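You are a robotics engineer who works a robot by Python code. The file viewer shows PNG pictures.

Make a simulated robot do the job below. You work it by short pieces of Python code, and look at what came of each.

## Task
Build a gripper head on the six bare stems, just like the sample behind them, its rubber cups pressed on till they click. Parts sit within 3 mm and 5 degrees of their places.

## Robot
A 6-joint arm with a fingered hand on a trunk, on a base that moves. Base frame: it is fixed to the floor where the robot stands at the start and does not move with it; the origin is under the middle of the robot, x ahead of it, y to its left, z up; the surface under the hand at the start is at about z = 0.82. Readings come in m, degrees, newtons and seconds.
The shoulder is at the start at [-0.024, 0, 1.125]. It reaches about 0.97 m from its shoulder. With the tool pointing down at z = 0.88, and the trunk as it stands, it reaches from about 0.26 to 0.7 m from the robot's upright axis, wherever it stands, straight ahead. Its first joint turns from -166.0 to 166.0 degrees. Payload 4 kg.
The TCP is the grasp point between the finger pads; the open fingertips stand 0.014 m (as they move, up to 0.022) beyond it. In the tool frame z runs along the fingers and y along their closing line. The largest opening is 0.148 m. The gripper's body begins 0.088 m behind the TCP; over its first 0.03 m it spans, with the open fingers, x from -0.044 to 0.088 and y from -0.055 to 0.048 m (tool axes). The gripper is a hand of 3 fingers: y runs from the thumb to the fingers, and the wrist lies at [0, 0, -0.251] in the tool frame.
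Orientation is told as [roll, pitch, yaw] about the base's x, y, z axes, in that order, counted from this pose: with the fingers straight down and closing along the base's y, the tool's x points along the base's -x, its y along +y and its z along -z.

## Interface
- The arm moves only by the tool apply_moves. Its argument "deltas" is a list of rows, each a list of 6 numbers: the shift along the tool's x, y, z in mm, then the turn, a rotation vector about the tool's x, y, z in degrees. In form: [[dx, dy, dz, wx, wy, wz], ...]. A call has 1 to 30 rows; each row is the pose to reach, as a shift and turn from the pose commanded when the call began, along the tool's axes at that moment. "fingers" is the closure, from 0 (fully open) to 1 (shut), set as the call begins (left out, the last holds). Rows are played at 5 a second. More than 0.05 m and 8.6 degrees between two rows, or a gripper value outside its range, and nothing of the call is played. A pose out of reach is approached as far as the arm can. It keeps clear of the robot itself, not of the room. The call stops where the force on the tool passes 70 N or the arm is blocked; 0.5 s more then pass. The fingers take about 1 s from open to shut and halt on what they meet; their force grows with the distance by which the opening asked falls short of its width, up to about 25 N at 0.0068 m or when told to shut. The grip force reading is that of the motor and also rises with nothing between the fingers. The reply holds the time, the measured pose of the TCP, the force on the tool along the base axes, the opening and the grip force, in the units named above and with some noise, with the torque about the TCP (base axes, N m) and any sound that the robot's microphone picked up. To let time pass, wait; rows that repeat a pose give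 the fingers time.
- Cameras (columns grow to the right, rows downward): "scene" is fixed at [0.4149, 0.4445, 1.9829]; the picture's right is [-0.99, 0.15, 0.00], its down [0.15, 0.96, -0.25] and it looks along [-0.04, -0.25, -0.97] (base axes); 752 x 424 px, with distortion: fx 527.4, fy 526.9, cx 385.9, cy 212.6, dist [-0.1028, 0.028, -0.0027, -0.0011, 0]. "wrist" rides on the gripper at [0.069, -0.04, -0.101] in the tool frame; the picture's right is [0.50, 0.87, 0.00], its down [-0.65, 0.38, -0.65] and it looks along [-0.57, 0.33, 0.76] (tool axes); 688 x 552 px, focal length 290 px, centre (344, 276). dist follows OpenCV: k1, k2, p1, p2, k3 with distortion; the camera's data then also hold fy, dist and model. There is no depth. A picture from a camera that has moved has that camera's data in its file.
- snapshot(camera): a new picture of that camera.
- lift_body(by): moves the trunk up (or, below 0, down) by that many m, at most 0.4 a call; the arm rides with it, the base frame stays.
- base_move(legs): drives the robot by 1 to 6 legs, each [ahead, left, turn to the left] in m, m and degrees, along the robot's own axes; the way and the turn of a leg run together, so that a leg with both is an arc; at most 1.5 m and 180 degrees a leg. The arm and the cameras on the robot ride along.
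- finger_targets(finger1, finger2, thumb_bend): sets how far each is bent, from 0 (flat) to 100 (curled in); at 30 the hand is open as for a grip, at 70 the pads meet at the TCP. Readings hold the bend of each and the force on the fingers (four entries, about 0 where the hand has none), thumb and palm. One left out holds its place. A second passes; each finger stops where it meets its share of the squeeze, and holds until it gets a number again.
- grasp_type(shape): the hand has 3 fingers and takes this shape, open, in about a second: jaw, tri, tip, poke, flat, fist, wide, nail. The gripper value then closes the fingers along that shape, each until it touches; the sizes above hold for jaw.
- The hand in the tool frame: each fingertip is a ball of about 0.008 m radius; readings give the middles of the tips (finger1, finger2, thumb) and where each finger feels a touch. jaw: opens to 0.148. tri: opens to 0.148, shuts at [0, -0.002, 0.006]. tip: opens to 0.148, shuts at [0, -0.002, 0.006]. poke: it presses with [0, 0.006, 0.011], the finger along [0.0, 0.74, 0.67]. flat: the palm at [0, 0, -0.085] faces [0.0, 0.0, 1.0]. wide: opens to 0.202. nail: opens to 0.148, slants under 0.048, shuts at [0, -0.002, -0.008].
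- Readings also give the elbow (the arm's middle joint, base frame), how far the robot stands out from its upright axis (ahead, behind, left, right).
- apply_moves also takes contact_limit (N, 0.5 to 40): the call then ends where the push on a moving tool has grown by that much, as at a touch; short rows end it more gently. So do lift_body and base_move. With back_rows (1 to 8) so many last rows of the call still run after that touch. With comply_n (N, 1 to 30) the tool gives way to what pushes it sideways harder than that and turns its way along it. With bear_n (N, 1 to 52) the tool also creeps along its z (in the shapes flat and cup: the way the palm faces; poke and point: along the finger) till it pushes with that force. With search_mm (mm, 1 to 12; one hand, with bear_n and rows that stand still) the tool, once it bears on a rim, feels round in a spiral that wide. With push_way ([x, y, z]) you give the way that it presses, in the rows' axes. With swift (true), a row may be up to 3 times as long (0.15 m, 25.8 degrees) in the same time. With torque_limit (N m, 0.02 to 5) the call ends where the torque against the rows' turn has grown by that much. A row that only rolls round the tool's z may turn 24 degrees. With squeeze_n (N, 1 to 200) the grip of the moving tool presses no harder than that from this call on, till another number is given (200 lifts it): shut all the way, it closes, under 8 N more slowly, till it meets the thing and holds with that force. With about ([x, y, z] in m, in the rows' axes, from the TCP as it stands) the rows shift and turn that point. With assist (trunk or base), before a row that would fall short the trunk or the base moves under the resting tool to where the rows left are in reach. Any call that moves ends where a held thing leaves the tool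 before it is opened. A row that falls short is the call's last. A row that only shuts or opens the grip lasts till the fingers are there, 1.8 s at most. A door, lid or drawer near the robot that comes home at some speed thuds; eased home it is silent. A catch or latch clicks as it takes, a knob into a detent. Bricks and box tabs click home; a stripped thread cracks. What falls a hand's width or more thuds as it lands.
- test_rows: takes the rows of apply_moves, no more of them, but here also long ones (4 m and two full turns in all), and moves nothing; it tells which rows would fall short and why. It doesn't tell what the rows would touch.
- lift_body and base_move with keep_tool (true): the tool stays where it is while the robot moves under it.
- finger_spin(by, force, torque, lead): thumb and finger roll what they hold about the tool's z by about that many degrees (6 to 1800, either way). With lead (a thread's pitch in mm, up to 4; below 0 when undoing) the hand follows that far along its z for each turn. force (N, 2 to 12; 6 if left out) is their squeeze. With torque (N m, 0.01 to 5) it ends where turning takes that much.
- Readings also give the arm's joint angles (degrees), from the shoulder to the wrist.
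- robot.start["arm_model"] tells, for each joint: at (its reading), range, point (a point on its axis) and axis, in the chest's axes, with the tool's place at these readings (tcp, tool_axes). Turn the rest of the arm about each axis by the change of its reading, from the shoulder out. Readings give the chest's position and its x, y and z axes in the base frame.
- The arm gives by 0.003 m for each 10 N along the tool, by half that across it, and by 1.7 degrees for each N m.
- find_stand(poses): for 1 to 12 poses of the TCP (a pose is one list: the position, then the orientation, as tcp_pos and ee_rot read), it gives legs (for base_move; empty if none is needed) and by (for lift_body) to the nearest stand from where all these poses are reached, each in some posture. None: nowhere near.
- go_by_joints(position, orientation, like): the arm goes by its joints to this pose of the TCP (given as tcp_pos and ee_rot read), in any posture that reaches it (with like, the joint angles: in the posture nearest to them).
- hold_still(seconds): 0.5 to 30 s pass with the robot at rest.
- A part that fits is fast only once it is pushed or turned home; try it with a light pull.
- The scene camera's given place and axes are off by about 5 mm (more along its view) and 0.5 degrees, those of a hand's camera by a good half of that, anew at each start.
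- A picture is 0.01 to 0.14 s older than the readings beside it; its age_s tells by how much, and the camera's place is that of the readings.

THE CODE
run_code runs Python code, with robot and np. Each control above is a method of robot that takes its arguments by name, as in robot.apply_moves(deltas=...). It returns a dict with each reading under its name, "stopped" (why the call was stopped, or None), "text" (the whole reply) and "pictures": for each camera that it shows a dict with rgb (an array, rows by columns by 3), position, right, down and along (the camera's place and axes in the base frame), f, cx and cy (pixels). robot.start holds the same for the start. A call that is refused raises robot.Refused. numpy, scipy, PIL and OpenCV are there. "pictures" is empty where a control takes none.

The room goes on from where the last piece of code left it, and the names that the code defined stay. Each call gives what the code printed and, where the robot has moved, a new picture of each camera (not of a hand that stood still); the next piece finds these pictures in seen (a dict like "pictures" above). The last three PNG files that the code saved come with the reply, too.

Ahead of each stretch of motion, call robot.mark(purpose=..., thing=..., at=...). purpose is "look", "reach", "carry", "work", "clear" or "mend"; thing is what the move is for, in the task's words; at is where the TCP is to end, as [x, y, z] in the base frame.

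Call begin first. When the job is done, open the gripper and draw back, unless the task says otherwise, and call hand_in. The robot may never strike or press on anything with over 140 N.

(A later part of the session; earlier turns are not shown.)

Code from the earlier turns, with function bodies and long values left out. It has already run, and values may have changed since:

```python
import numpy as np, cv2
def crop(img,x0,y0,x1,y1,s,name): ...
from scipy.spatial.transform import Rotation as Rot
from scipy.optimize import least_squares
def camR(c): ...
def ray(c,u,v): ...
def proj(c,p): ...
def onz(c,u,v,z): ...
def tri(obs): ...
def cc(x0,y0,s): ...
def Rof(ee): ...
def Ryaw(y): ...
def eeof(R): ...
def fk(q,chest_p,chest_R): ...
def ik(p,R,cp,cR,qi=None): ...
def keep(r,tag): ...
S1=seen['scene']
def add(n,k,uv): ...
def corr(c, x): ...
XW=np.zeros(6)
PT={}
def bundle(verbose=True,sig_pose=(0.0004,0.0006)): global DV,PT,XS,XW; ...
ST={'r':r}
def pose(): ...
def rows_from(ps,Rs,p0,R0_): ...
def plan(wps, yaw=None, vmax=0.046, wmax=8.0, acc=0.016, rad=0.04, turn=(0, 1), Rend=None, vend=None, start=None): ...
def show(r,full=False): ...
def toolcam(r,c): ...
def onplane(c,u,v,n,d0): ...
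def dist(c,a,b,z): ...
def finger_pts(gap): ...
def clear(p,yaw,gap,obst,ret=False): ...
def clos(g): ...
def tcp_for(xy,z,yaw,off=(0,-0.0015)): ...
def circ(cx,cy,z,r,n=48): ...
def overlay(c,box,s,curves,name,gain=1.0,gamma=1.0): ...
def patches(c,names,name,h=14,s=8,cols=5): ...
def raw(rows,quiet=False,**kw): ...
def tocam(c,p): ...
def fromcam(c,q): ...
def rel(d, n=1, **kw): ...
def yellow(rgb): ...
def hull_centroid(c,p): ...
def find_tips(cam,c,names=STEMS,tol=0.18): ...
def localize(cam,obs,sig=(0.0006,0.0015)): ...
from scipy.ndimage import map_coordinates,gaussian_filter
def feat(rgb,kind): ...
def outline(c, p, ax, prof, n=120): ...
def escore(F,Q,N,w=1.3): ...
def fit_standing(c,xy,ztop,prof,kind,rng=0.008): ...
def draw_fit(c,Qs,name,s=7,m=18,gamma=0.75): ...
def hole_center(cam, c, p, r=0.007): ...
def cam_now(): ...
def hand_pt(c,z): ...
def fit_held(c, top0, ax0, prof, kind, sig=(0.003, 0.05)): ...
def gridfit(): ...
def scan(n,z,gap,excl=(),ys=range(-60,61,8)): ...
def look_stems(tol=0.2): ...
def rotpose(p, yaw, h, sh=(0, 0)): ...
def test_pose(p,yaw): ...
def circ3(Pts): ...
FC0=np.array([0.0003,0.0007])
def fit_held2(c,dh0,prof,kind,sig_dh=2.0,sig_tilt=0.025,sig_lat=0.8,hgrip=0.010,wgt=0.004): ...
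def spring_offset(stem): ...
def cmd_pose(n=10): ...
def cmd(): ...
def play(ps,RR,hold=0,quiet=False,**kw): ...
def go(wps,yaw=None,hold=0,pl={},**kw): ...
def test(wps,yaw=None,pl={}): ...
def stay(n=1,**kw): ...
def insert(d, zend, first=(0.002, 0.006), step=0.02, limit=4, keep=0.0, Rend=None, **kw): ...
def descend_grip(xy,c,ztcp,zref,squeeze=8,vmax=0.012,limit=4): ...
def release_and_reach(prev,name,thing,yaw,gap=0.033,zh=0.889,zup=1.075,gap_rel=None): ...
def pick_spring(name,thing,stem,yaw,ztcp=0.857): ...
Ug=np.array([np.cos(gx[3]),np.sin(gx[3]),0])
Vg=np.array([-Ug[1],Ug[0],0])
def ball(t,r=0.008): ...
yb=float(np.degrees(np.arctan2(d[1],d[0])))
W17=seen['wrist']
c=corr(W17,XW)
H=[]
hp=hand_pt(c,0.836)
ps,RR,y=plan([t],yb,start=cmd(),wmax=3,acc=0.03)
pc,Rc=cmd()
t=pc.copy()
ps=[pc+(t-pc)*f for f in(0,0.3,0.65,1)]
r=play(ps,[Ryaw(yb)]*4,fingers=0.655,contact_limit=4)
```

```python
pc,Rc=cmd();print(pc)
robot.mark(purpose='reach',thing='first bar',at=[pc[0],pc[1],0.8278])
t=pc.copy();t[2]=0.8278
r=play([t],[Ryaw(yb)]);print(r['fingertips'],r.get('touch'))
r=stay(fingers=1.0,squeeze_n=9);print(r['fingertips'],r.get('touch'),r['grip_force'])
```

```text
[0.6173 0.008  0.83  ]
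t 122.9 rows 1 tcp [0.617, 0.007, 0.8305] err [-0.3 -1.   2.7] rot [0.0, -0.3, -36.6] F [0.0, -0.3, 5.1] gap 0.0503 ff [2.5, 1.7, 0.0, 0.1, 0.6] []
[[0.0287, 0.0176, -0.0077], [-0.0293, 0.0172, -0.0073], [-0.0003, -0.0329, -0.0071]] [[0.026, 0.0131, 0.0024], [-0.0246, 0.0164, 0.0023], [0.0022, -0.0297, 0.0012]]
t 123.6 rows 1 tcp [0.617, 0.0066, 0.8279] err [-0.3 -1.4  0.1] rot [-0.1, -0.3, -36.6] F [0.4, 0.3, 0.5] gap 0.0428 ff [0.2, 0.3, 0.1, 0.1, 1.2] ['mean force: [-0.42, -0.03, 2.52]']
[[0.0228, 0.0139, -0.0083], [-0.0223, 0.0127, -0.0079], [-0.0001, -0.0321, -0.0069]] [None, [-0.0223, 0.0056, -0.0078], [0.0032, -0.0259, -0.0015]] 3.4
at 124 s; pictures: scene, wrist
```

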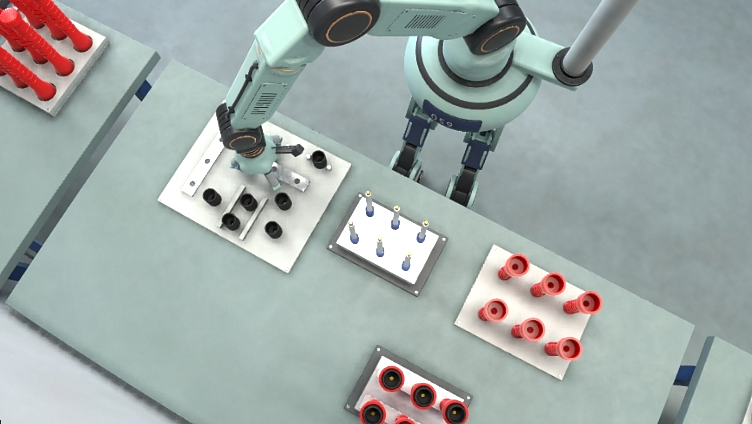

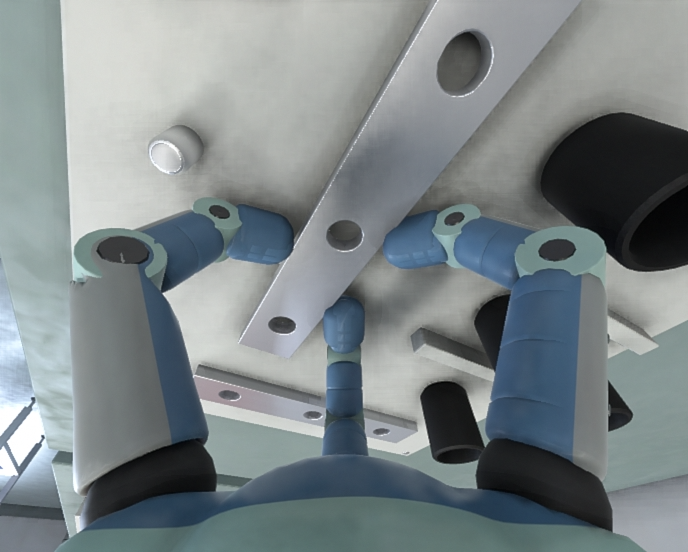

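```python
r=robot.hold_still(seconds=0.6);ST['r']=r;print(r['text'])
```

```text
time_s: 124.2
tcp_pos: [0.6169, 0.0066, 0.8278]
ee_rot: [-0.1, -0.3, -36.6]
ft_force: [0.1, 0.2, 0.3]
mean force: [-0.27, 0.69, 0.22]
wrist_torque: [0.04, -0.01, -0.02]
finger_gap: 0.0402
grip_force: 9.5
shape: nail
bend: [70.0, 69.0, 51.0]
finger forces: [3.7, 3.5, 0.0, 0.0, 7.1, 0.0]
fingertips: [[0.017, 0.0114, -0.011], [-0.0173, 0.0118, -0.01], [-0.0001, -0.0305, -0.0079]]
touch: [[0.0152, 0.0062, -0.0037], [-0.014, 0.0056, -0.0044], [0.0004, -0.0236, -0.008]]
joint angles: [42.5, 40.9, 0.0, 102.5, 9.5, 31.3, -45.2]
elbow: [0.4101, -0.0292, 1.3529]
trunk travel left (down, up): [-0.275, 0.042]
robot x, y, heading: [0.1382, -0.1102, 58.8]
stands out: [0.408, 0.278, 0.337, 0.416]
chest position: [0.1137, -0.1564, 1.1282]
chest axes: [[0.5157, 0.8465, -0.1322], [-0.854, 0.5203, 0.0], [0.0688, 0.1129, 0.9912]]
at 124 s; pictures: scene, wrist
```

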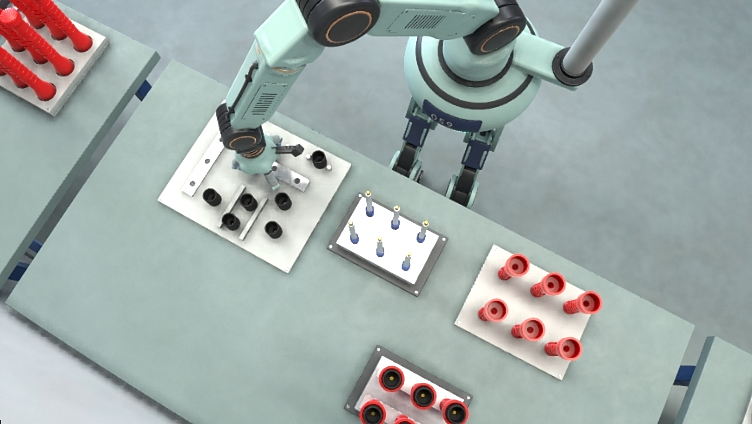

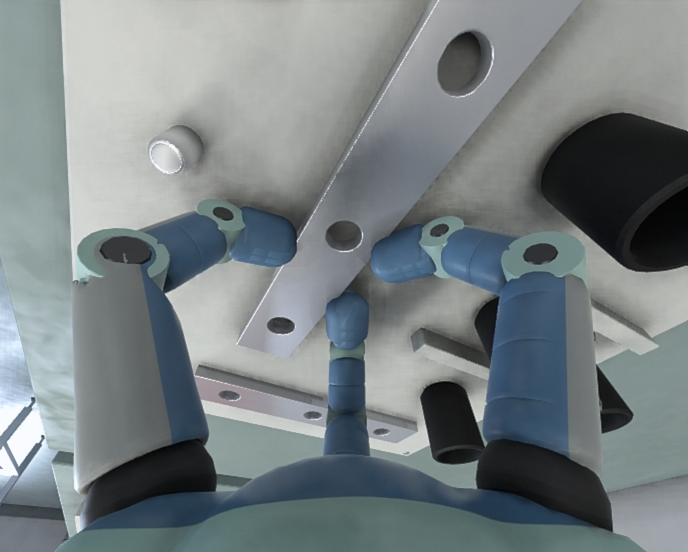

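```python
W18=seen['wrist']
pc,Rc=cmd()
robot.mark(purpose='carry',thing='first bar',at=[pc[0],pc[1],0.86])
ps=[pc+[0,0,z] for z in(0.004,0.011,0.019,0.027,0.032)]
r=play(ps,[Rc]*5);print(r['fingertips'],r.get('touch'),r['grip_force'],r['wrist_torque'])
```

```text
t 125.6 rows 5 tcp [0.6171, 0.0083, 0.8608] err [-0.2  0.3  1. ] rot [-0.1, -0.3, -36.6] F [0.1, 0.2, -1.2] gap 0.0386 ff [3.7, 4.1, 0.0, 0.0, 7.5] []
[[0.0152, 0.0125, -0.0099], [-0.0159, 0.0105, -0.0103], [0.0002, -0.029, -0.0095]] [[0.0128, 0.0054, -0.0037], [-0.0148, 0.0057, -0.0045], [-0.0009, -0.0252, -0.0068]] 9.1 [-0.03, -0.03, 0.02]
at 126 s; pictures: scene, wrist
```

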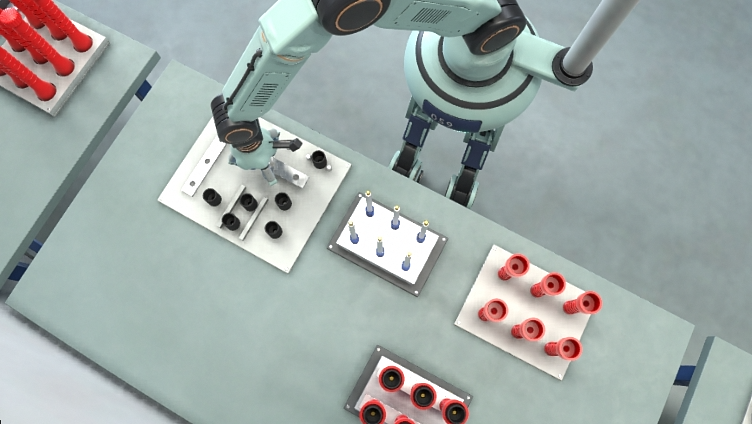

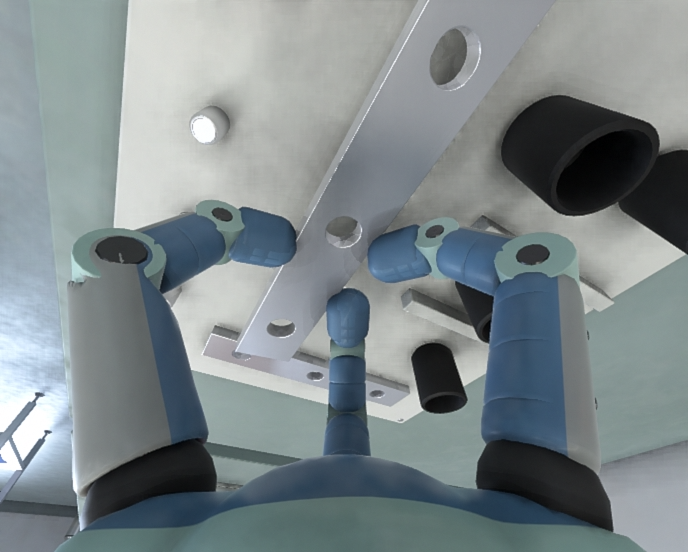

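```python
BL,BW,BP,HR=0.176,0.030,0.0618,0.0069
def bar_model():
    Pn=[];Tn=[]
    for s in np.arange(-BL/2+0.002,BL/2-0.001,0.003):
        for w in(-1,1): Pn.append([s,w*BW/2,0]);Tn.append([1,0,0])
    for s in np.arange(-0.012,0.0121,0.003):
        for w in(-1,1): Pn.append([w*BL/2,s,0]);Tn.append([0,1,0])
    for h in(-BP,0,BP):
        for a in np.linspace(0,2*np.pi,28,endpoint=False): Pn.append([h+HR*np.cos(a),HR*np.sin(a),0]);Tn.append([-np.sin(a),np.cos(a),0])
    return np.array(Pn),np.array(Tn)
def fingermask(rgb):
    a=gaussian_filter(rgb.astype(float),(1,1,0));m=((a[...,2]-a[...,0])/(a[...,2]+a[...,0]+1)>0.17)|(((a[...,1]-a[...,0])/(a[...,1]+a[...,0]+1)>0.085))
    return cv2.dilate(m.astype(np.uint8),np.ones((7,7)))>0
def fit_bar(c,p0,Rb0,wins=(6,4,2.5,2,1.5),name=None,usemask=True):
    M,T=bar_model();G=gaussian_filter(c['rgb'].astype(float).mean(2),0.6);FM=fingermask(c['rgb']) if usemask else np.zeros(G.shape,bool);x=np.zeros(6)
    def geo(x): return p0+x[:3]/1000,Rb0@Rot.from_rotvec(x[3:]/100).as_matrix()
    for w in wins:
        p,Rb=geo(x);uv=proj(c,M@Rb.T+p);t=proj(c,(M+T*1e-4)@Rb.T+p)-uv;t/=np.linalg.norm(t,axis=1)[:,None];N=np.stack([t[:,1],-t[:,0]],1)
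        ok=(uv[:,0]>4)&(uv[:,0]<683)&(uv[:,1]>4)&(uv[:,1]<547);ii=np.clip(uv.round().astype(int),0,[687,551]);ok&=~FM[ii[:,1],ii[:,0]]
        s=np.arange(-w-0.75,w+0.76,0.25);X=uv[:,None]+N[:,None]*s[None,:,None];I=map_coordinates(G,[X[...,1],X[...,0]],order=1,mode='nearest')
        g=np.abs(I[:,6:]-I[:,:-6])*np.exp(-0.5*(s[3:-3]/(1.2*w))**2);k=g.argmax(1);off=s[3:-3][k];ok&=g.max(1)>5
        tgt=uv+N*off[:,None]
        def f(x):
            p,Rb=geo(x);return np.r_[((proj(c,M[ok]@Rb.T+p)-tgt[ok])*N[ok]).sum(1)/0.6,x[3]/10]
        sol=least_squares(f,x,loss='cauchy');x=sol.x
    p,Rb=geo(x)
    if name: draw_fit(c,[proj(c,M[ok]@Rb.T+p)],name,s=3,m=8)
    return p,Rb,np.median(np.abs(sol.fun))*0.6,int(ok.sum())
def Rz(a): return Rot.from_euler('z',a,degrees=True).as_matrix()
def rep(p,Rb): return np.round(p,4),np.round(Rot.from_matrix(Rb).as_euler('xyz',degrees=True),2)
for nm,cam in(('W17',W17),('W18',W18)):
    c=corr(cam,XW);p,Rb,e,n=fit_bar(c,np.array([0.5993,0.0105,0.836]),Rz(yb),name='b.png');print(nm,rep(p,Rb),e,n)
c18=c;pb18,Rb18=p,Rb
c=cam_now()
def carry_pose(c_old,c_new,p,Rb):
    Rr=camR(c_new).T@camR(c_old);return c_new['position']+Rr@(p-c_old['position']),Rr@Rb
p,Rb=carry_pose(c18,c,pb18,Rb18);print('if rigid',rep(p,Rb))
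pb,Rb,e,n=fit_bar(c,p,Rb,wins=(10,8,6,4,2.5,2,1.5),name='a.png');print(rep(pb,Rb),e,n)
```

```text
W17 (array([0.599 , 0.0107, 0.8368]), array([ -3.56,  -0.06, -36.58])) 0.24011622091792323 200
W18 (array([0.5985, 0.0103, 0.838 ]), array([ -3.33,   0.07, -37.47])) 0.21737680417655703 179
if rigid (array([0.5972, 0.0114, 0.869 ]), array([ -3.37,  -0.1 , -37.47]))
(array([0.5968, 0.0115, 0.8671]), array([-10.26,  -3.59, -36.72])) 0.5019154452342337 177
at 126 s; pictures: b.png, a.png
```

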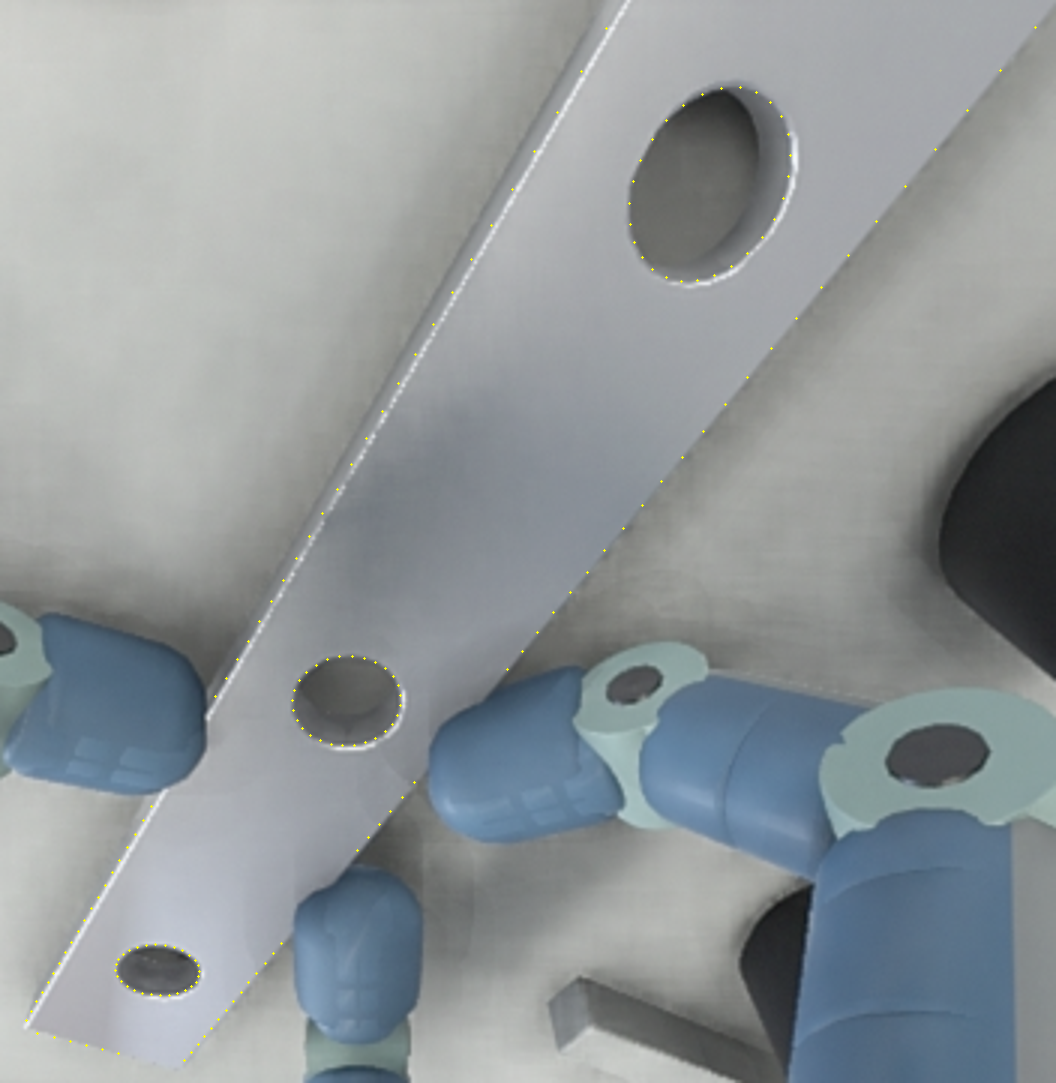

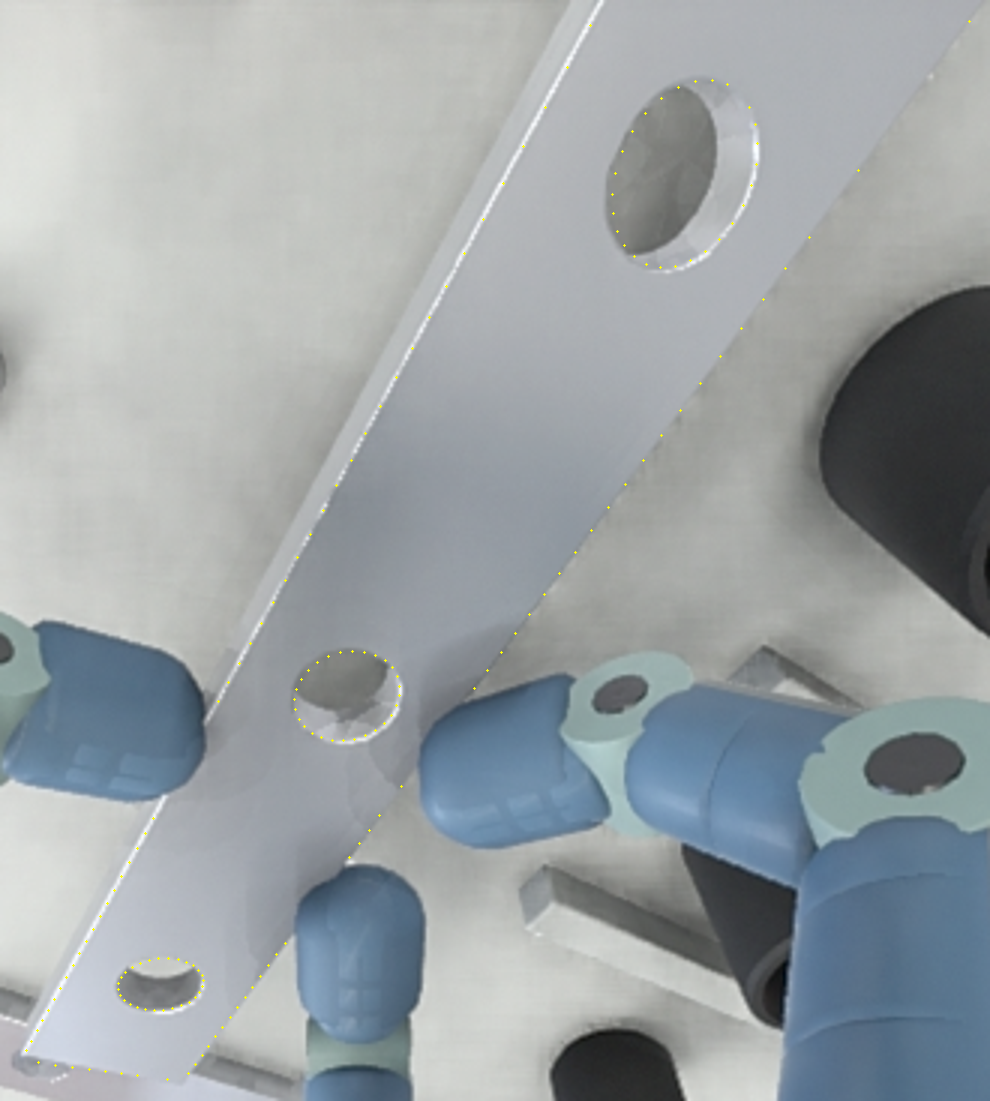

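```python
cA=c;pbA,RbA=pb,Rb
r=robot.hold_still(seconds=1.0);ST['r']=r;print(r['finger_gap'],r['finger forces'],r['fingertips'],r.get('touch'),r['mean force'])
c=cam_now();pb,Rb,e,n=fit_bar(c,*carry_pose(cA,c,pbA,RbA));print(rep(pb,Rb),e,n)
```

```text
0.0386 [3.7, 4.1, 0.1, 0.1, 7.7, 0.1] [[0.0152, 0.0125, -0.0099], [-0.0159, 0.0105, -0.0103], [0.0002, -0.029, -0.0095]] [[0.0125, 0.0045, -0.0031], [-0.014, 0.005, -0.0046], [-0.0009, -0.0253, -0.0077]] [-0.06, 0.25, -1.24]
(array([0.5968, 0.0116, 0.8667]), array([-10.37,  -3.88, -36.58])) 0.330322496823937 170
at 127 s; pictures: scene, wrist
```

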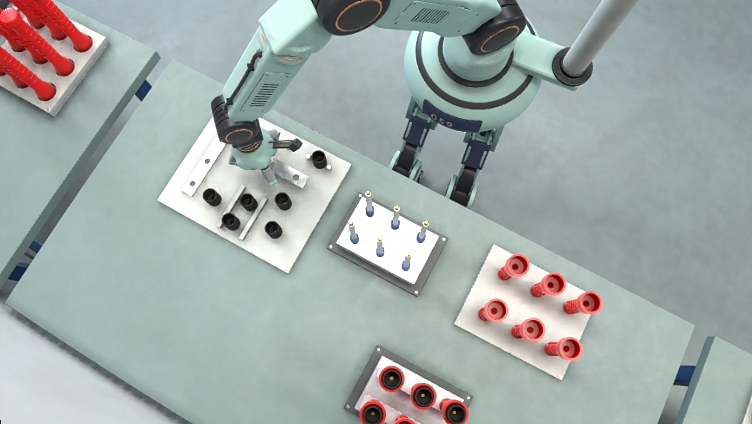

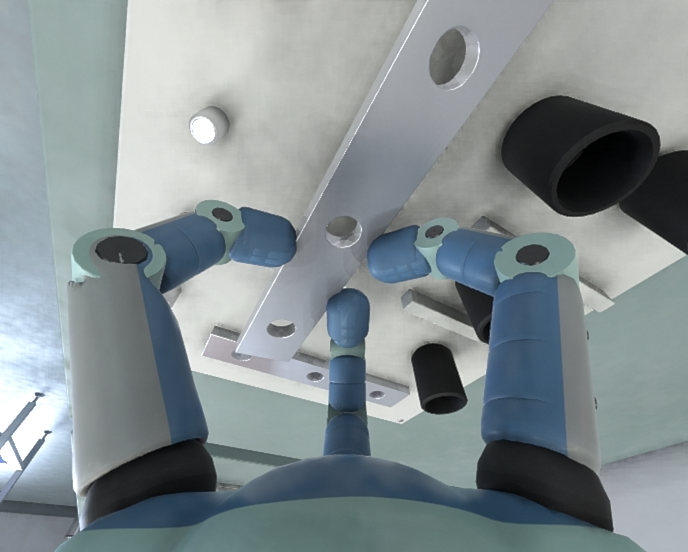

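```python
def shift(a,b,box):
    x0,y0,x1,y1=box;g0=cv2.cvtColor(a,cv2.COLOR_RGB2GRAY)[y0:y1,x0:x1].astype(np.float32);g1=cv2.cvtColor(b,cv2.COLOR_RGB2GRAY)[y0:y1,x0:x1].astype(np.float32)
    w=np.eye(2,3,dtype=np.float32);cc_,w=cv2.findTransformECC(g0,g1,w,cv2.MOTION_TRANSLATION);return np.round(w[:,2],2)
for box in[(420,15,490,100),(320,210,368,255),(262,315,300,345),(185,100,235,150)]: print(shift(cA['rgb'],c['rgb'],box))
print(rep(*fit_bar(cA,pb,Rb)[:2]),rep(*fit_bar(c,pb,Rb)[:2]))
```

```text
[-1.   -0.18]
[-0.21 -0.39]
[0.07 0.5 ]
[-0.33  0.48]
(array([0.5968, 0.0115, 0.8672]), array([-10.3 ,  -3.55, -36.7 ])) (array([0.5968, 0.0116, 0.8667]), array([-10.35,  -3.89, -36.58]))
at 127 s; pictures: none, as the robot has not moved
```

```python
pc,Rc=cmd()
t=pc+Ug*0.008;t[2]=0.829
robot.mark(purpose='mend',thing='first bar',at=list(t))
r=go([[t[0],t[1],0.845],t],yb,pl=dict(vmax=0.009,acc=0.009,rad=0.008),contact_limit=5)
r=stay(fingers=0.60);print(r['fingertips'])
pc,Rc=cmd();t=np.r_[(np.array([0.5985,0.0103,0])+Ug*0.008+Vg*0.008)[:2],0.90]
r=go([[pc[0],pc[1],0.87],t],yb,pl=dict(vmax=0.03,rad=0.02))
r=robot.grasp_type(shape='jaw');ST['r']=r;show(r)
```

```text
t 128.3 rows 5 tcp [0.6241, 0.0028, 0.8301] err [ 0.4 -0.4  1.1] rot [0.0, -0.3, -36.6] F [0.6, -0.6, 1.1] gap 0.0384 ff [4.0, 4.2, 0.0, 0.0, 8.0] []
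t 129.8 rows 1 tcp [0.6252, 0.0024, 0.8358] err [ 1.5 -0.8  6.8] rot [0.3, -0.1, -36.6] F [-2.0, -1.8, 13.1] gap 0.0576 ff [6.9, 6.1, 0.0, 0.1, 0.0] ['mean force: [-0.07, -0.28, 8.48]']
[[0.0315, 0.0192, -0.0021], [-0.0326, 0.0179, -0.0016], [-0.0001, -0.0373, -0.0029]]
t 131.1 rows 4 tcp [0.61, 0.0118, 0.8998] err [ 0.3 -0.1 -0.2] rot [0.0, -0.2, -36.6] F [0.3, 0.1, -1.0] gap 0.0599 ff [0.0, 0.0, 0.0, 0.0, 0.1] []
time_s: 132.0 | tcp_pos: [0.6102, 0.0117, 0.8996] | ee_rot: [0.0, -0.2, -36.6] | ft_force: [-0.5, 0.7, 0.2] | wrist_torque: [0.03, -0.01, 0.02] | finger_gap: 0.1387 | grip_force: 0.0 | finger forces: [0.1, 0.0, 0.0, 0.1, 0.1, 0.1] | fingertips: [[0.0698, 0.042, 0.0064], [-0.0684, 0.0404, 0.0058], [-0.0005, -0.0811, 0.006]] | joint angles: [42.4, 32.0, 0.0, 104.1, 7.9, 38.5, -43.1]
at 132 s; pictures: scene, wrist
```

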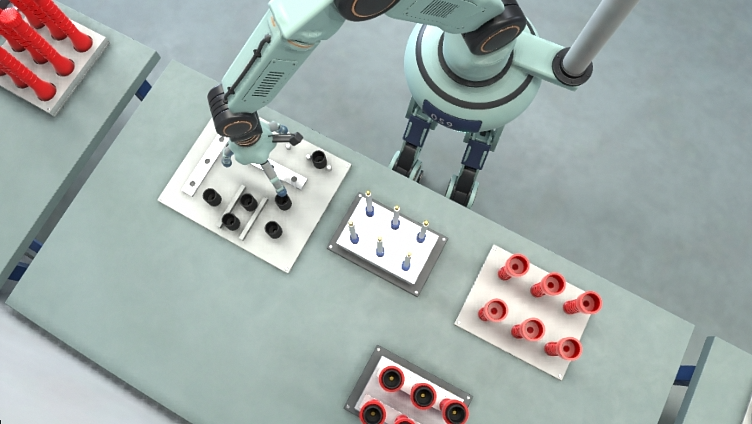

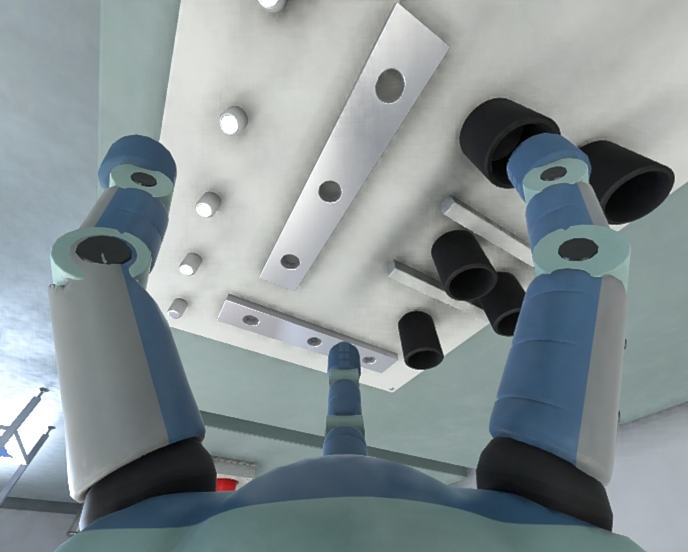

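```python
def bar_on_tray(c,p0,y0,name=None):
    H=[]
    for s in(-BP,0,BP):
        q=np.r_[(p0+Rz(y0)@[s,0,0])[:2],0.836]
        for it in range(3): uv,dia,q=hole_center(c,c,q)
        H.append(q)
    H=np.array(H);d=H[2]-H[0];y=float(np.degrees(np.arctan2(d[1],d[0])));print('bar',H.mean(0),round(y,2),'span',round(np.linalg.norm(d)*1000,1),'mid off',np.round((H[1]-H.mean(0))*1000,1));return H.mean(0),y
c=cam_now();bc,yb=bar_on_tray(c,np.array([0.6045,0.0055,0.836]),-36.6)
def down_on_bar(c,bc,yaw,thing,du=0.0,purpose='reach',fingers=clos(0.060),slow=(0.001,0.005,0.013)):
    # hand axis over the bar's middle, bar 8 mm toward the thumb
    want=bc+Ryaw(yaw)@[du,0.008,0];pm,Rm=pose();pc,Rc=cmd()
    hp=hand_pt(c,0.8435)-Rm@np.r_[FC0,0];xy=pm[:2]+(want-hp)[:2]
    robot.mark(purpose=purpose,thing=thing,at=[xy[0],xy[1],0.842])
    zs=[pc[2]-s for s in slow];zs+=list(np.linspace(zs[-1],0.838,int(np.ceil((zs[-1]-0.838)/0.012))+1)[1:])
    ps=[np.r_[pc[:2]+(xy-pc[:2])*min(1,(i+1)/3),z] for i,z in enumerate(zs)];ST['yaw']=yaw
    r=play(ps,[Ryaw(yaw)]*len(ps),fingers=fingers,contact_limit=6);print(r['fingertips'],r.get('touch'),r['bend']);return r
r=down_on_bar(c,bc,yb,'first bar',purpose='mend')
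```

```text
bar [0.6043 0.005  0.836 ] -36.23 span 124.1 mid off [-0. -0.  0.]
t 135.4 rows 8 tcp [0.6137, 0.0106, 0.8423] err [ 2.2 -0.1  4.3] rot [0.0, -0.1, -36.1] F [-0.3, -0.3, 1.0] gap 0.0628 ff [1.0, 0.0, 0.0, 0.0, 0.0] ["stopped in row 8: the force on the tool changed by as much as was asked; the commanded pose now lies on the row's line, as far along as the tool got"]
[[0.0344, 0.019, 0.0066], [-0.034, 0.02, 0.0059], [0.0005, -0.0395, 0.0054]] [[0.0329, 0.0195, 0.0153], None, None] [53.0, 53.0, 53.0]
at 135 s; pictures: scene, wrist
```

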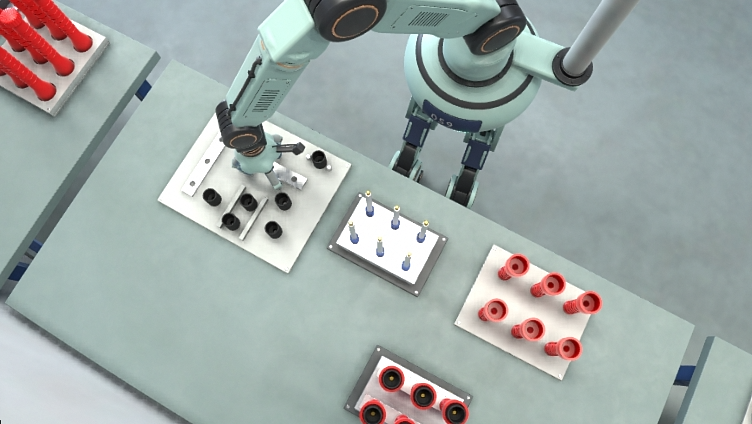

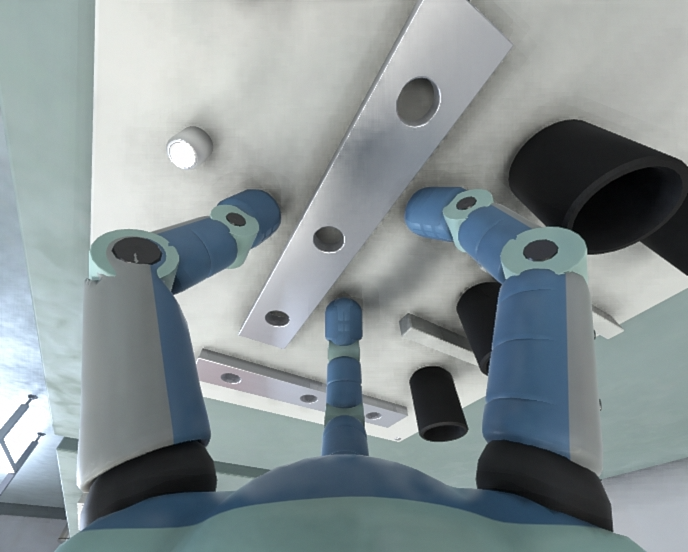

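```python
c=cam_now();b2,y2=bar_on_tray(c,bc,yb);pm,Rm=pose()
print('bar in tool',np.round(Rm.T@(b2-(hand_pt(c,0.8423)-Rm@np.r_[FC0,0]))*1000,1))
pc,Rc=cmd();print(pc)
t=pc.copy();t[2]=0.8398
r=play([t],[Rc],squeeze_n=10);print(r['fingertips'],r.get('touch'))
r=robot.finger_targets(thumb_bend=68);ST['r']=r;show(r);print(r['bend'])
```

```text
bar [0.6045 0.0063 0.836 ] -36.27 span 124.8 mid off [ 0. -0.  0.]
bar in tool [ 1.3 -8.7  6.3]
[0.6122 0.0107 0.8426]
t 136.0 rows 1 tcp [0.6134, 0.0104, 0.8422] err [ 1.2 -0.3  2.4] rot [0.1, -0.2, -36.1] F [-0.2, 1.2, 6.9] gap 0.0631 ff [5.4, 1.5, 0.0, 0.0, 0.3] []
[[0.0334, 0.0199, 0.0051], [-0.034, 0.02, 0.0059], [0.0005, -0.0395, 0.0054]] [[0.0341, 0.0179, 0.0147], [-0.0335, 0.0176, 0.0148], [0.0011, -0.0421, 0.015]]
time_s: 137.0 | tcp_pos: [0.6102, 0.0095, 0.8444] | ee_rot: [-0.8, -0.2, -36.2] | ft_force: [-3.2, -1.6, 13.1] | mean force: [-1.23, -0.96, 10.31] | wrist_torque: [-0.43, 0.39, -0.06] | finger_gap: 0.0504 | grip_force: 6.2 | finger forces: [0.1, 0.0, 0.1, 0.1, 12.9, 0.0] | fingertips: [[0.0334, 0.0199, 0.0051], [-0.034, 0.02, 0.0059], [-0.0004, -0.0355, 0.0091]] | touch: [-, -, [0.0015, -0.0396, 0.0172]] | joint angles: [42.0, 38.8, 0.0, 103.1, 8.0, 33.4, -43.7]
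[53.0, 53.0, 58.0]
at 137 s; pictures: scene, wrist
```

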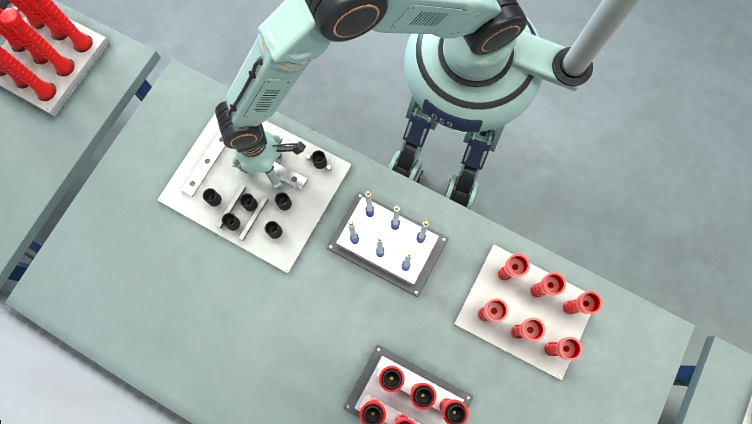

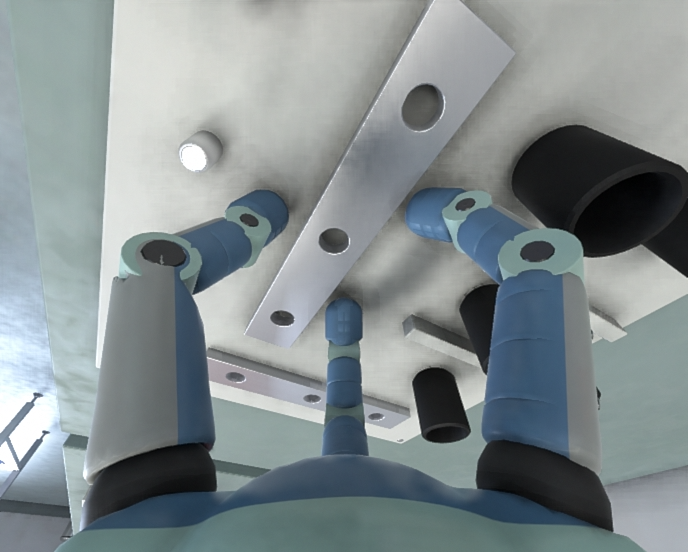

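```python
ST['cmd']=None;pc,Rc=cmd();print(pc,eeof(Rc))
t=pc.copy();t[2]=0.8410
r=play([t]*3,[Ryaw(yb)]*3,fingers=clos(0.040),squeeze_n=10);print(r['fingertips'],r.get('touch'),r['bend'],r['grip_force'])
```

```text
[0.6115 0.0107 0.8395] [ -0.046   -0.0629 -36.1522]
t 138.1 rows 3 tcp [0.6126, 0.0101, 0.8421] err [ 1.1 -0.6  1.1] rot [0.0, 0.0, -36.1] F [-0.1, -0.9, 4.0] gap 0.0433 ff [1.5, 2.2, 0.1, 0.1, 6.0] ['mean force: [-0.19, -0.25, 4.9]']
[[0.025, 0.0152, 0.0039], [-0.0229, 0.0132, 0.0048], [-0.0002, -0.0272, 0.0054]] [[0.0257, 0.0075, 0.0064], [-0.0226, 0.0085, 0.0057], [-0.0009, -0.0263, 0.0094]] [59.0, 60.0, 59.0] 9.5
at 138 s; pictures: scene, wrist
```

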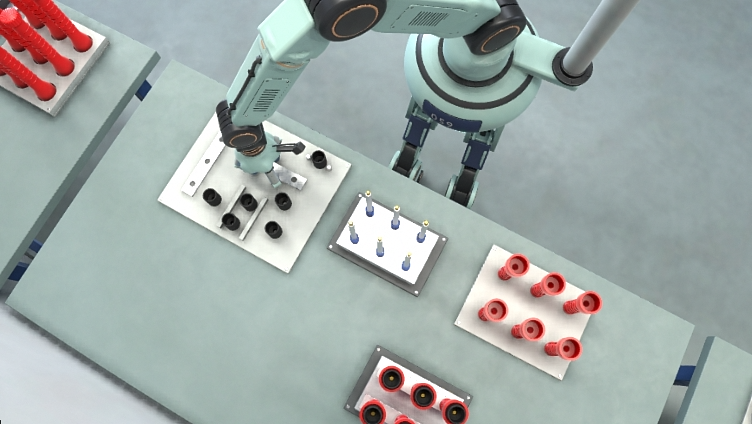

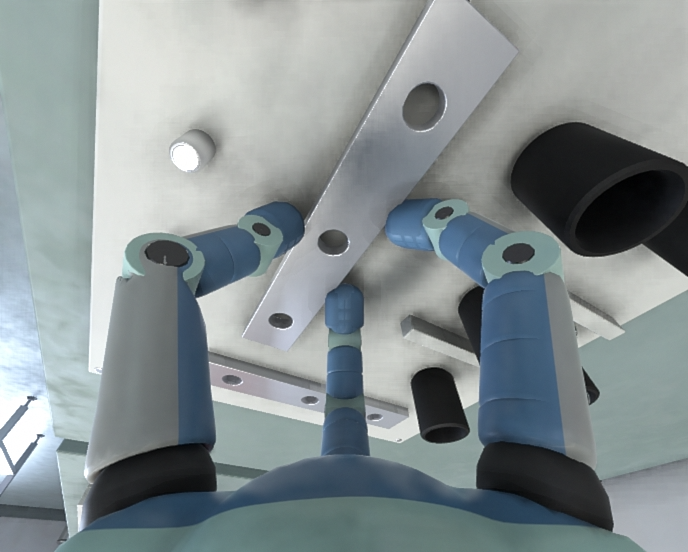

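```python
cB=cam_now();pB,RB,e,n=fit_bar(cB,b2,Rz(y2));print('on tray',rep(pB,RB),e,n)
pc,Rc=cmd()
robot.mark(purpose='carry',thing='first bar',at=[pc[0],pc[1],0.872])
ps=[pc+[0,0,z] for z in(0.004,0.011,0.019,0.027,0.032)]
r=play(ps,[Rc]*5);print(r['fingertips'],r.get('touch'),r['grip_force'],r['wrist_torque'])
c=cam_now();print('if rigid',rep(*carry_pose(cB,c,pB,RB)))
pb,Rb,e,n=fit_bar(c,*carry_pose(cB,c,pB,RB),wins=(8,6,4,2.5,2,1.5));print(rep(pb,Rb),e,n);cA=c
```

```text
on tray (array([0.606 , 0.0066, 0.8365]), array([ -1.41,  -0.15, -36.55])) 0.2187756900879961 192
t 139.4 rows 5 tcp [0.6126, 0.0101, 0.8607] err [  1.1  -0.6 -12.3] rot [0.0, 0.1, -36.1] F [-0.3, 0.0, 0.7] gap 0.0414 ff [0.0, 0.1, 0.0, 0.0, 0.1] ['stopped in row 5: the held thing left the tool; the commanded pose is now the measured one']
[[0.0249, 0.0144, 0.0053], [-0.0254, 0.0146, 0.0058], [-0.0005, -0.0297, 0.0066]] None 0.1 [0.01, -0.03, 0.02]
if rigid (array([0.6064, 0.0074, 0.8549]), array([ -1.33,  -0.14, -36.5 ]))
(array([0.6061, 0.0074, 0.8456]), array([ -3.52,  -6.87, -42.64])) 0.253702006453671 147
at 139 s; pictures: scene, wrist
```

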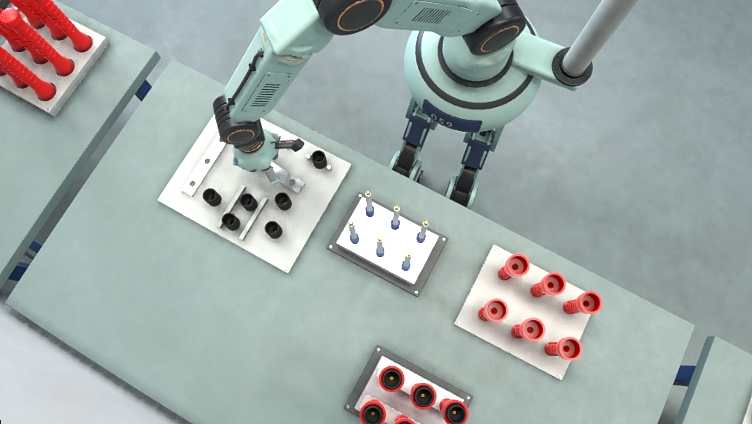

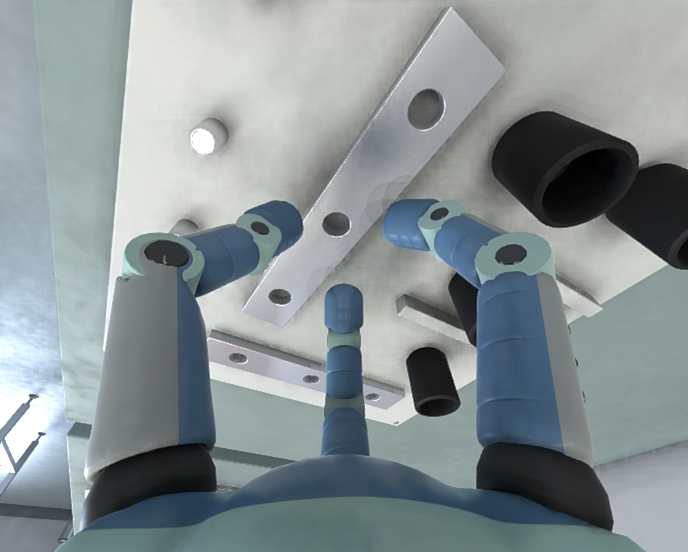

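```python
s=robot.snapshot(camera='wrist')['pictures']['wrist'];print(s['age_s'],np.abs(s['rgb'].astype(float)-seen['wrist']['rgb']).mean())
r=robot.hold_still(seconds=0.5);ST['r']=r;show(r)
c=cam_now()
```

```text
0.022 5.3496016950342655
time_s: 139.9 | tcp_pos: [0.6123, 0.01, 0.8608] | ee_rot: [0.0, 0.1, -36.1] | ft_force: [-0.6, -0.1, -0.3] | mean force: [-0.03, -0.14, -0.04] | wrist_torque: [0.03, 0.02, 0.01] | finger_gap: 0.0414 | grip_force: 0.0 | finger forces: [0.0, 0.1, 0.0, 0.1, 0.0, 0.1] | fingertips: [[0.0249, 0.0144, 0.0053], [-0.0254, 0.0146, 0.0058], [-0.0005, -0.0297, 0.0066]] | joint angles: [42.5, 36.6, 0.0, 103.8, 9.2, 34.4, -45.1]
at 140 s; pictures: scene, wrist
```

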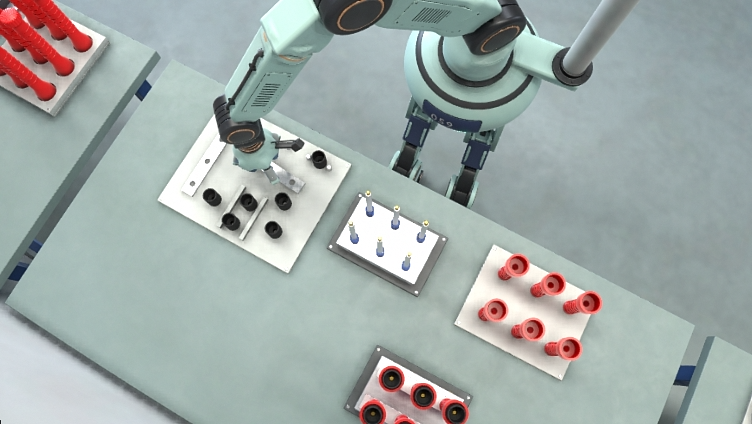

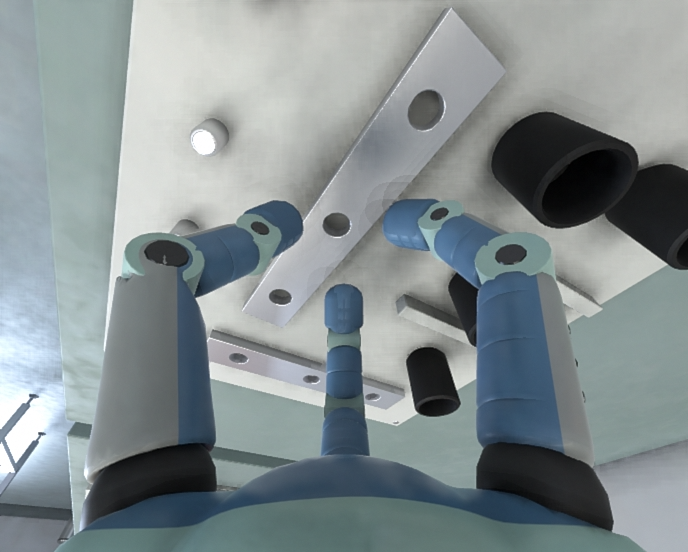

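```python
for uv in[(426,110),(336,224),(280,297)]: print(onz(c,*uv,0.836))
p0=onz(c,336,224,0.836)
pb,Rb,e,n=fit_bar(c,p0,Rz(-41),name='a.png');print(rep(pb,Rb),e,n)
im=np.hstack([S1['rgb'][125:215,225:335],seen['scene']['rgb'][125:215,225:335]]);crop(im,0,0,220,90,6,'b.png')
```

```text
[0.5614 0.0497 0.836 ]
[0.6082 0.0084 0.836 ]
[ 0.6559 -0.0325  0.836 ]
(array([0.6081, 0.0085, 0.8367]), array([ -0.95,  -0.2 , -41.2 ])) 0.23192400518443151 200
at 140 s; pictures: a.png, b.png
```

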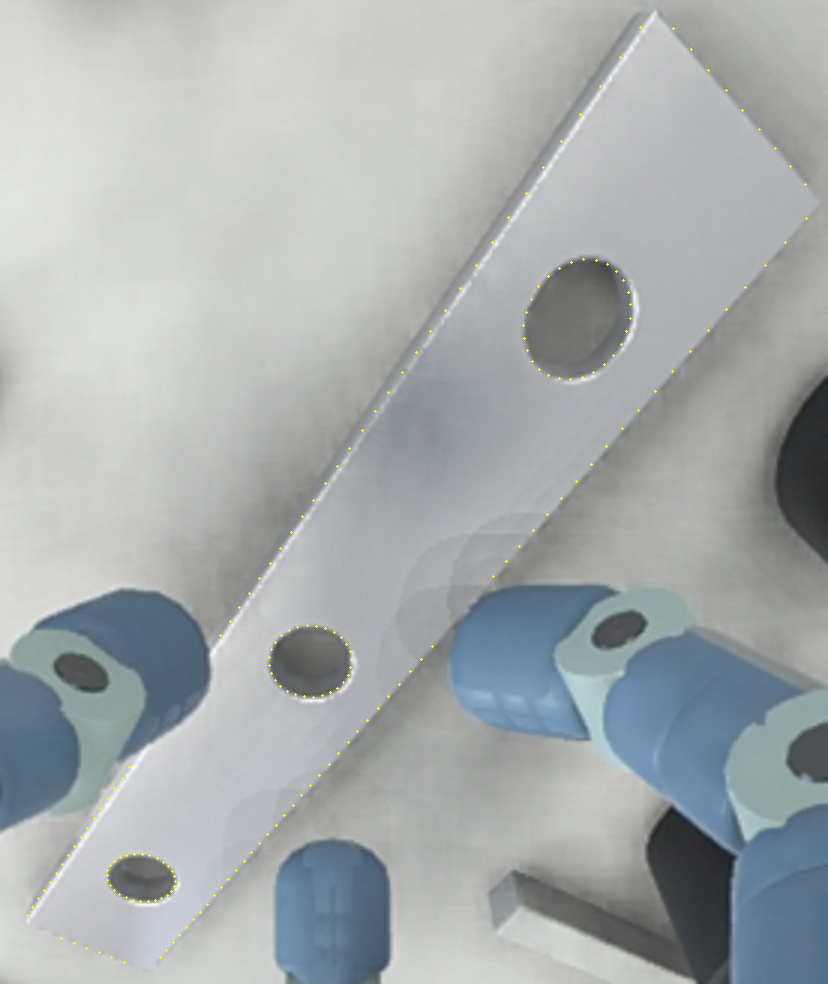

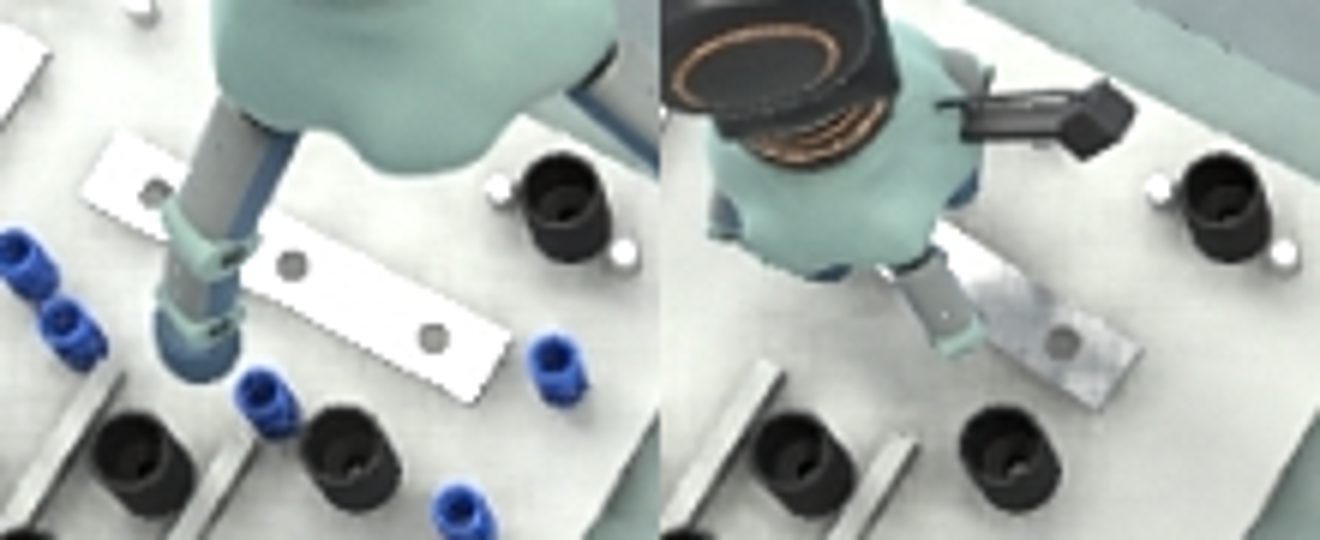

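```python
bc,yb=bar_on_tray(c,pb,-41.2)
ST['cmd']=None
t=bc+Ryaw(yb)@[0,0.009,0];t[2]=0.895
robot.mark(purpose='mend',thing='first bar',at=list(t))
r=go([t],yb,pl=dict(vmax=0.02,acc=0.012))
r=robot.grasp_type(shape='nail');ST['r']=r
def down_on_bar(c,bc,yaw,thing,du=0.0,purpose='reach',fingers=0.62,slow=(0.001,0.005,0.013),dv=0.009):
    want=bc+Ryaw(yaw)@[du,dv,0];pm,Rm=pose();pc,Rc=cmd()
    hp=hand_pt(c,pm[2])-Rm@np.r_[FC0,0];xy=pm[:2]+(want-hp)[:2]
    robot.mark(purpose=purpose,thing=thing,at=[xy[0],xy[1],0.832])
    zs=[pc[2]-s for s in slow];zs+=list(np.linspace(zs[-1],0.828,int(np.ceil((zs[-1]-0.828)/0.012))+1)[1:])
    ps=[np.r_[pc[:2]+(xy-pc[:2])*min(1,(i+1)/3),z] for i,z in enumerate(zs)];ST['yaw']=yaw
    r=play(ps,[Ryaw(yaw)]*len(ps),fingers=fingers,contact_limit=4);print(r['fingertips'],r.get('touch'),r['bend'])
    c=cam_now();b2,y2=bar_on_tray(c,bc,yaw);pm,Rm=pose()
    print('bar in tool',np.round(Rm.T@(b2-(hand_pt(c,pm[2])-Rm@np.r_[FC0,0]))*1000,1));return b2,y2
c=cam_now();bc,yb=bar_on_tray(c,bc,yb)
b2,y2=down_on_bar(c,bc,yb,'first bar',purpose='mend')
```

```text
bar [0.6085 0.0084 0.836 ] -41.07 span 124.8 mid off [ 0. -0.  0.]
t 140.9 rows 3 tcp [0.6162, 0.0143, 0.8943] err [ 1.8 -0.9 -0.7] rot [0.1, 0.1, -41.1] F [-0.2, 0.0, -0.4] gap 0.0414 ff [0.0, 0.0, 0.0, 0.0, 0.1] []
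bar [0.6075 0.0087 0.836 ] -41.01 span 124.5 mid off [ 0. -0.  0.]
t 145.4 rows 8 tcp [0.6141, 0.0107, 0.8346] err [-1.8 -2.   6.6] rot [0.0, 0.1, -41.1] F [0.4, -0.3, 1.1] gap 0.0551 ff [0.1, 0.0, 0.1, 0.0, 1.0] ["stopped in row 8: the force on the tool changed by as much as was asked; the commanded pose now lies on the row's line, as far along as the tool got"]
[[0.0306, 0.0183, -0.004], [-0.0311, 0.0182, -0.0042], [0.0001, -0.0361, -0.0039]] [None, None, [-0.0003, -0.0342, 0.0061]] [57.0, 57.0, 46.0]
bar [0.6081 0.0076 0.836 ] -41.06 span 124.9 mid off [-0. -0.  0.]
bar in tool [ 1.9 -6.7 -1.4]
at 145 s; pictures: scene, wrist
```

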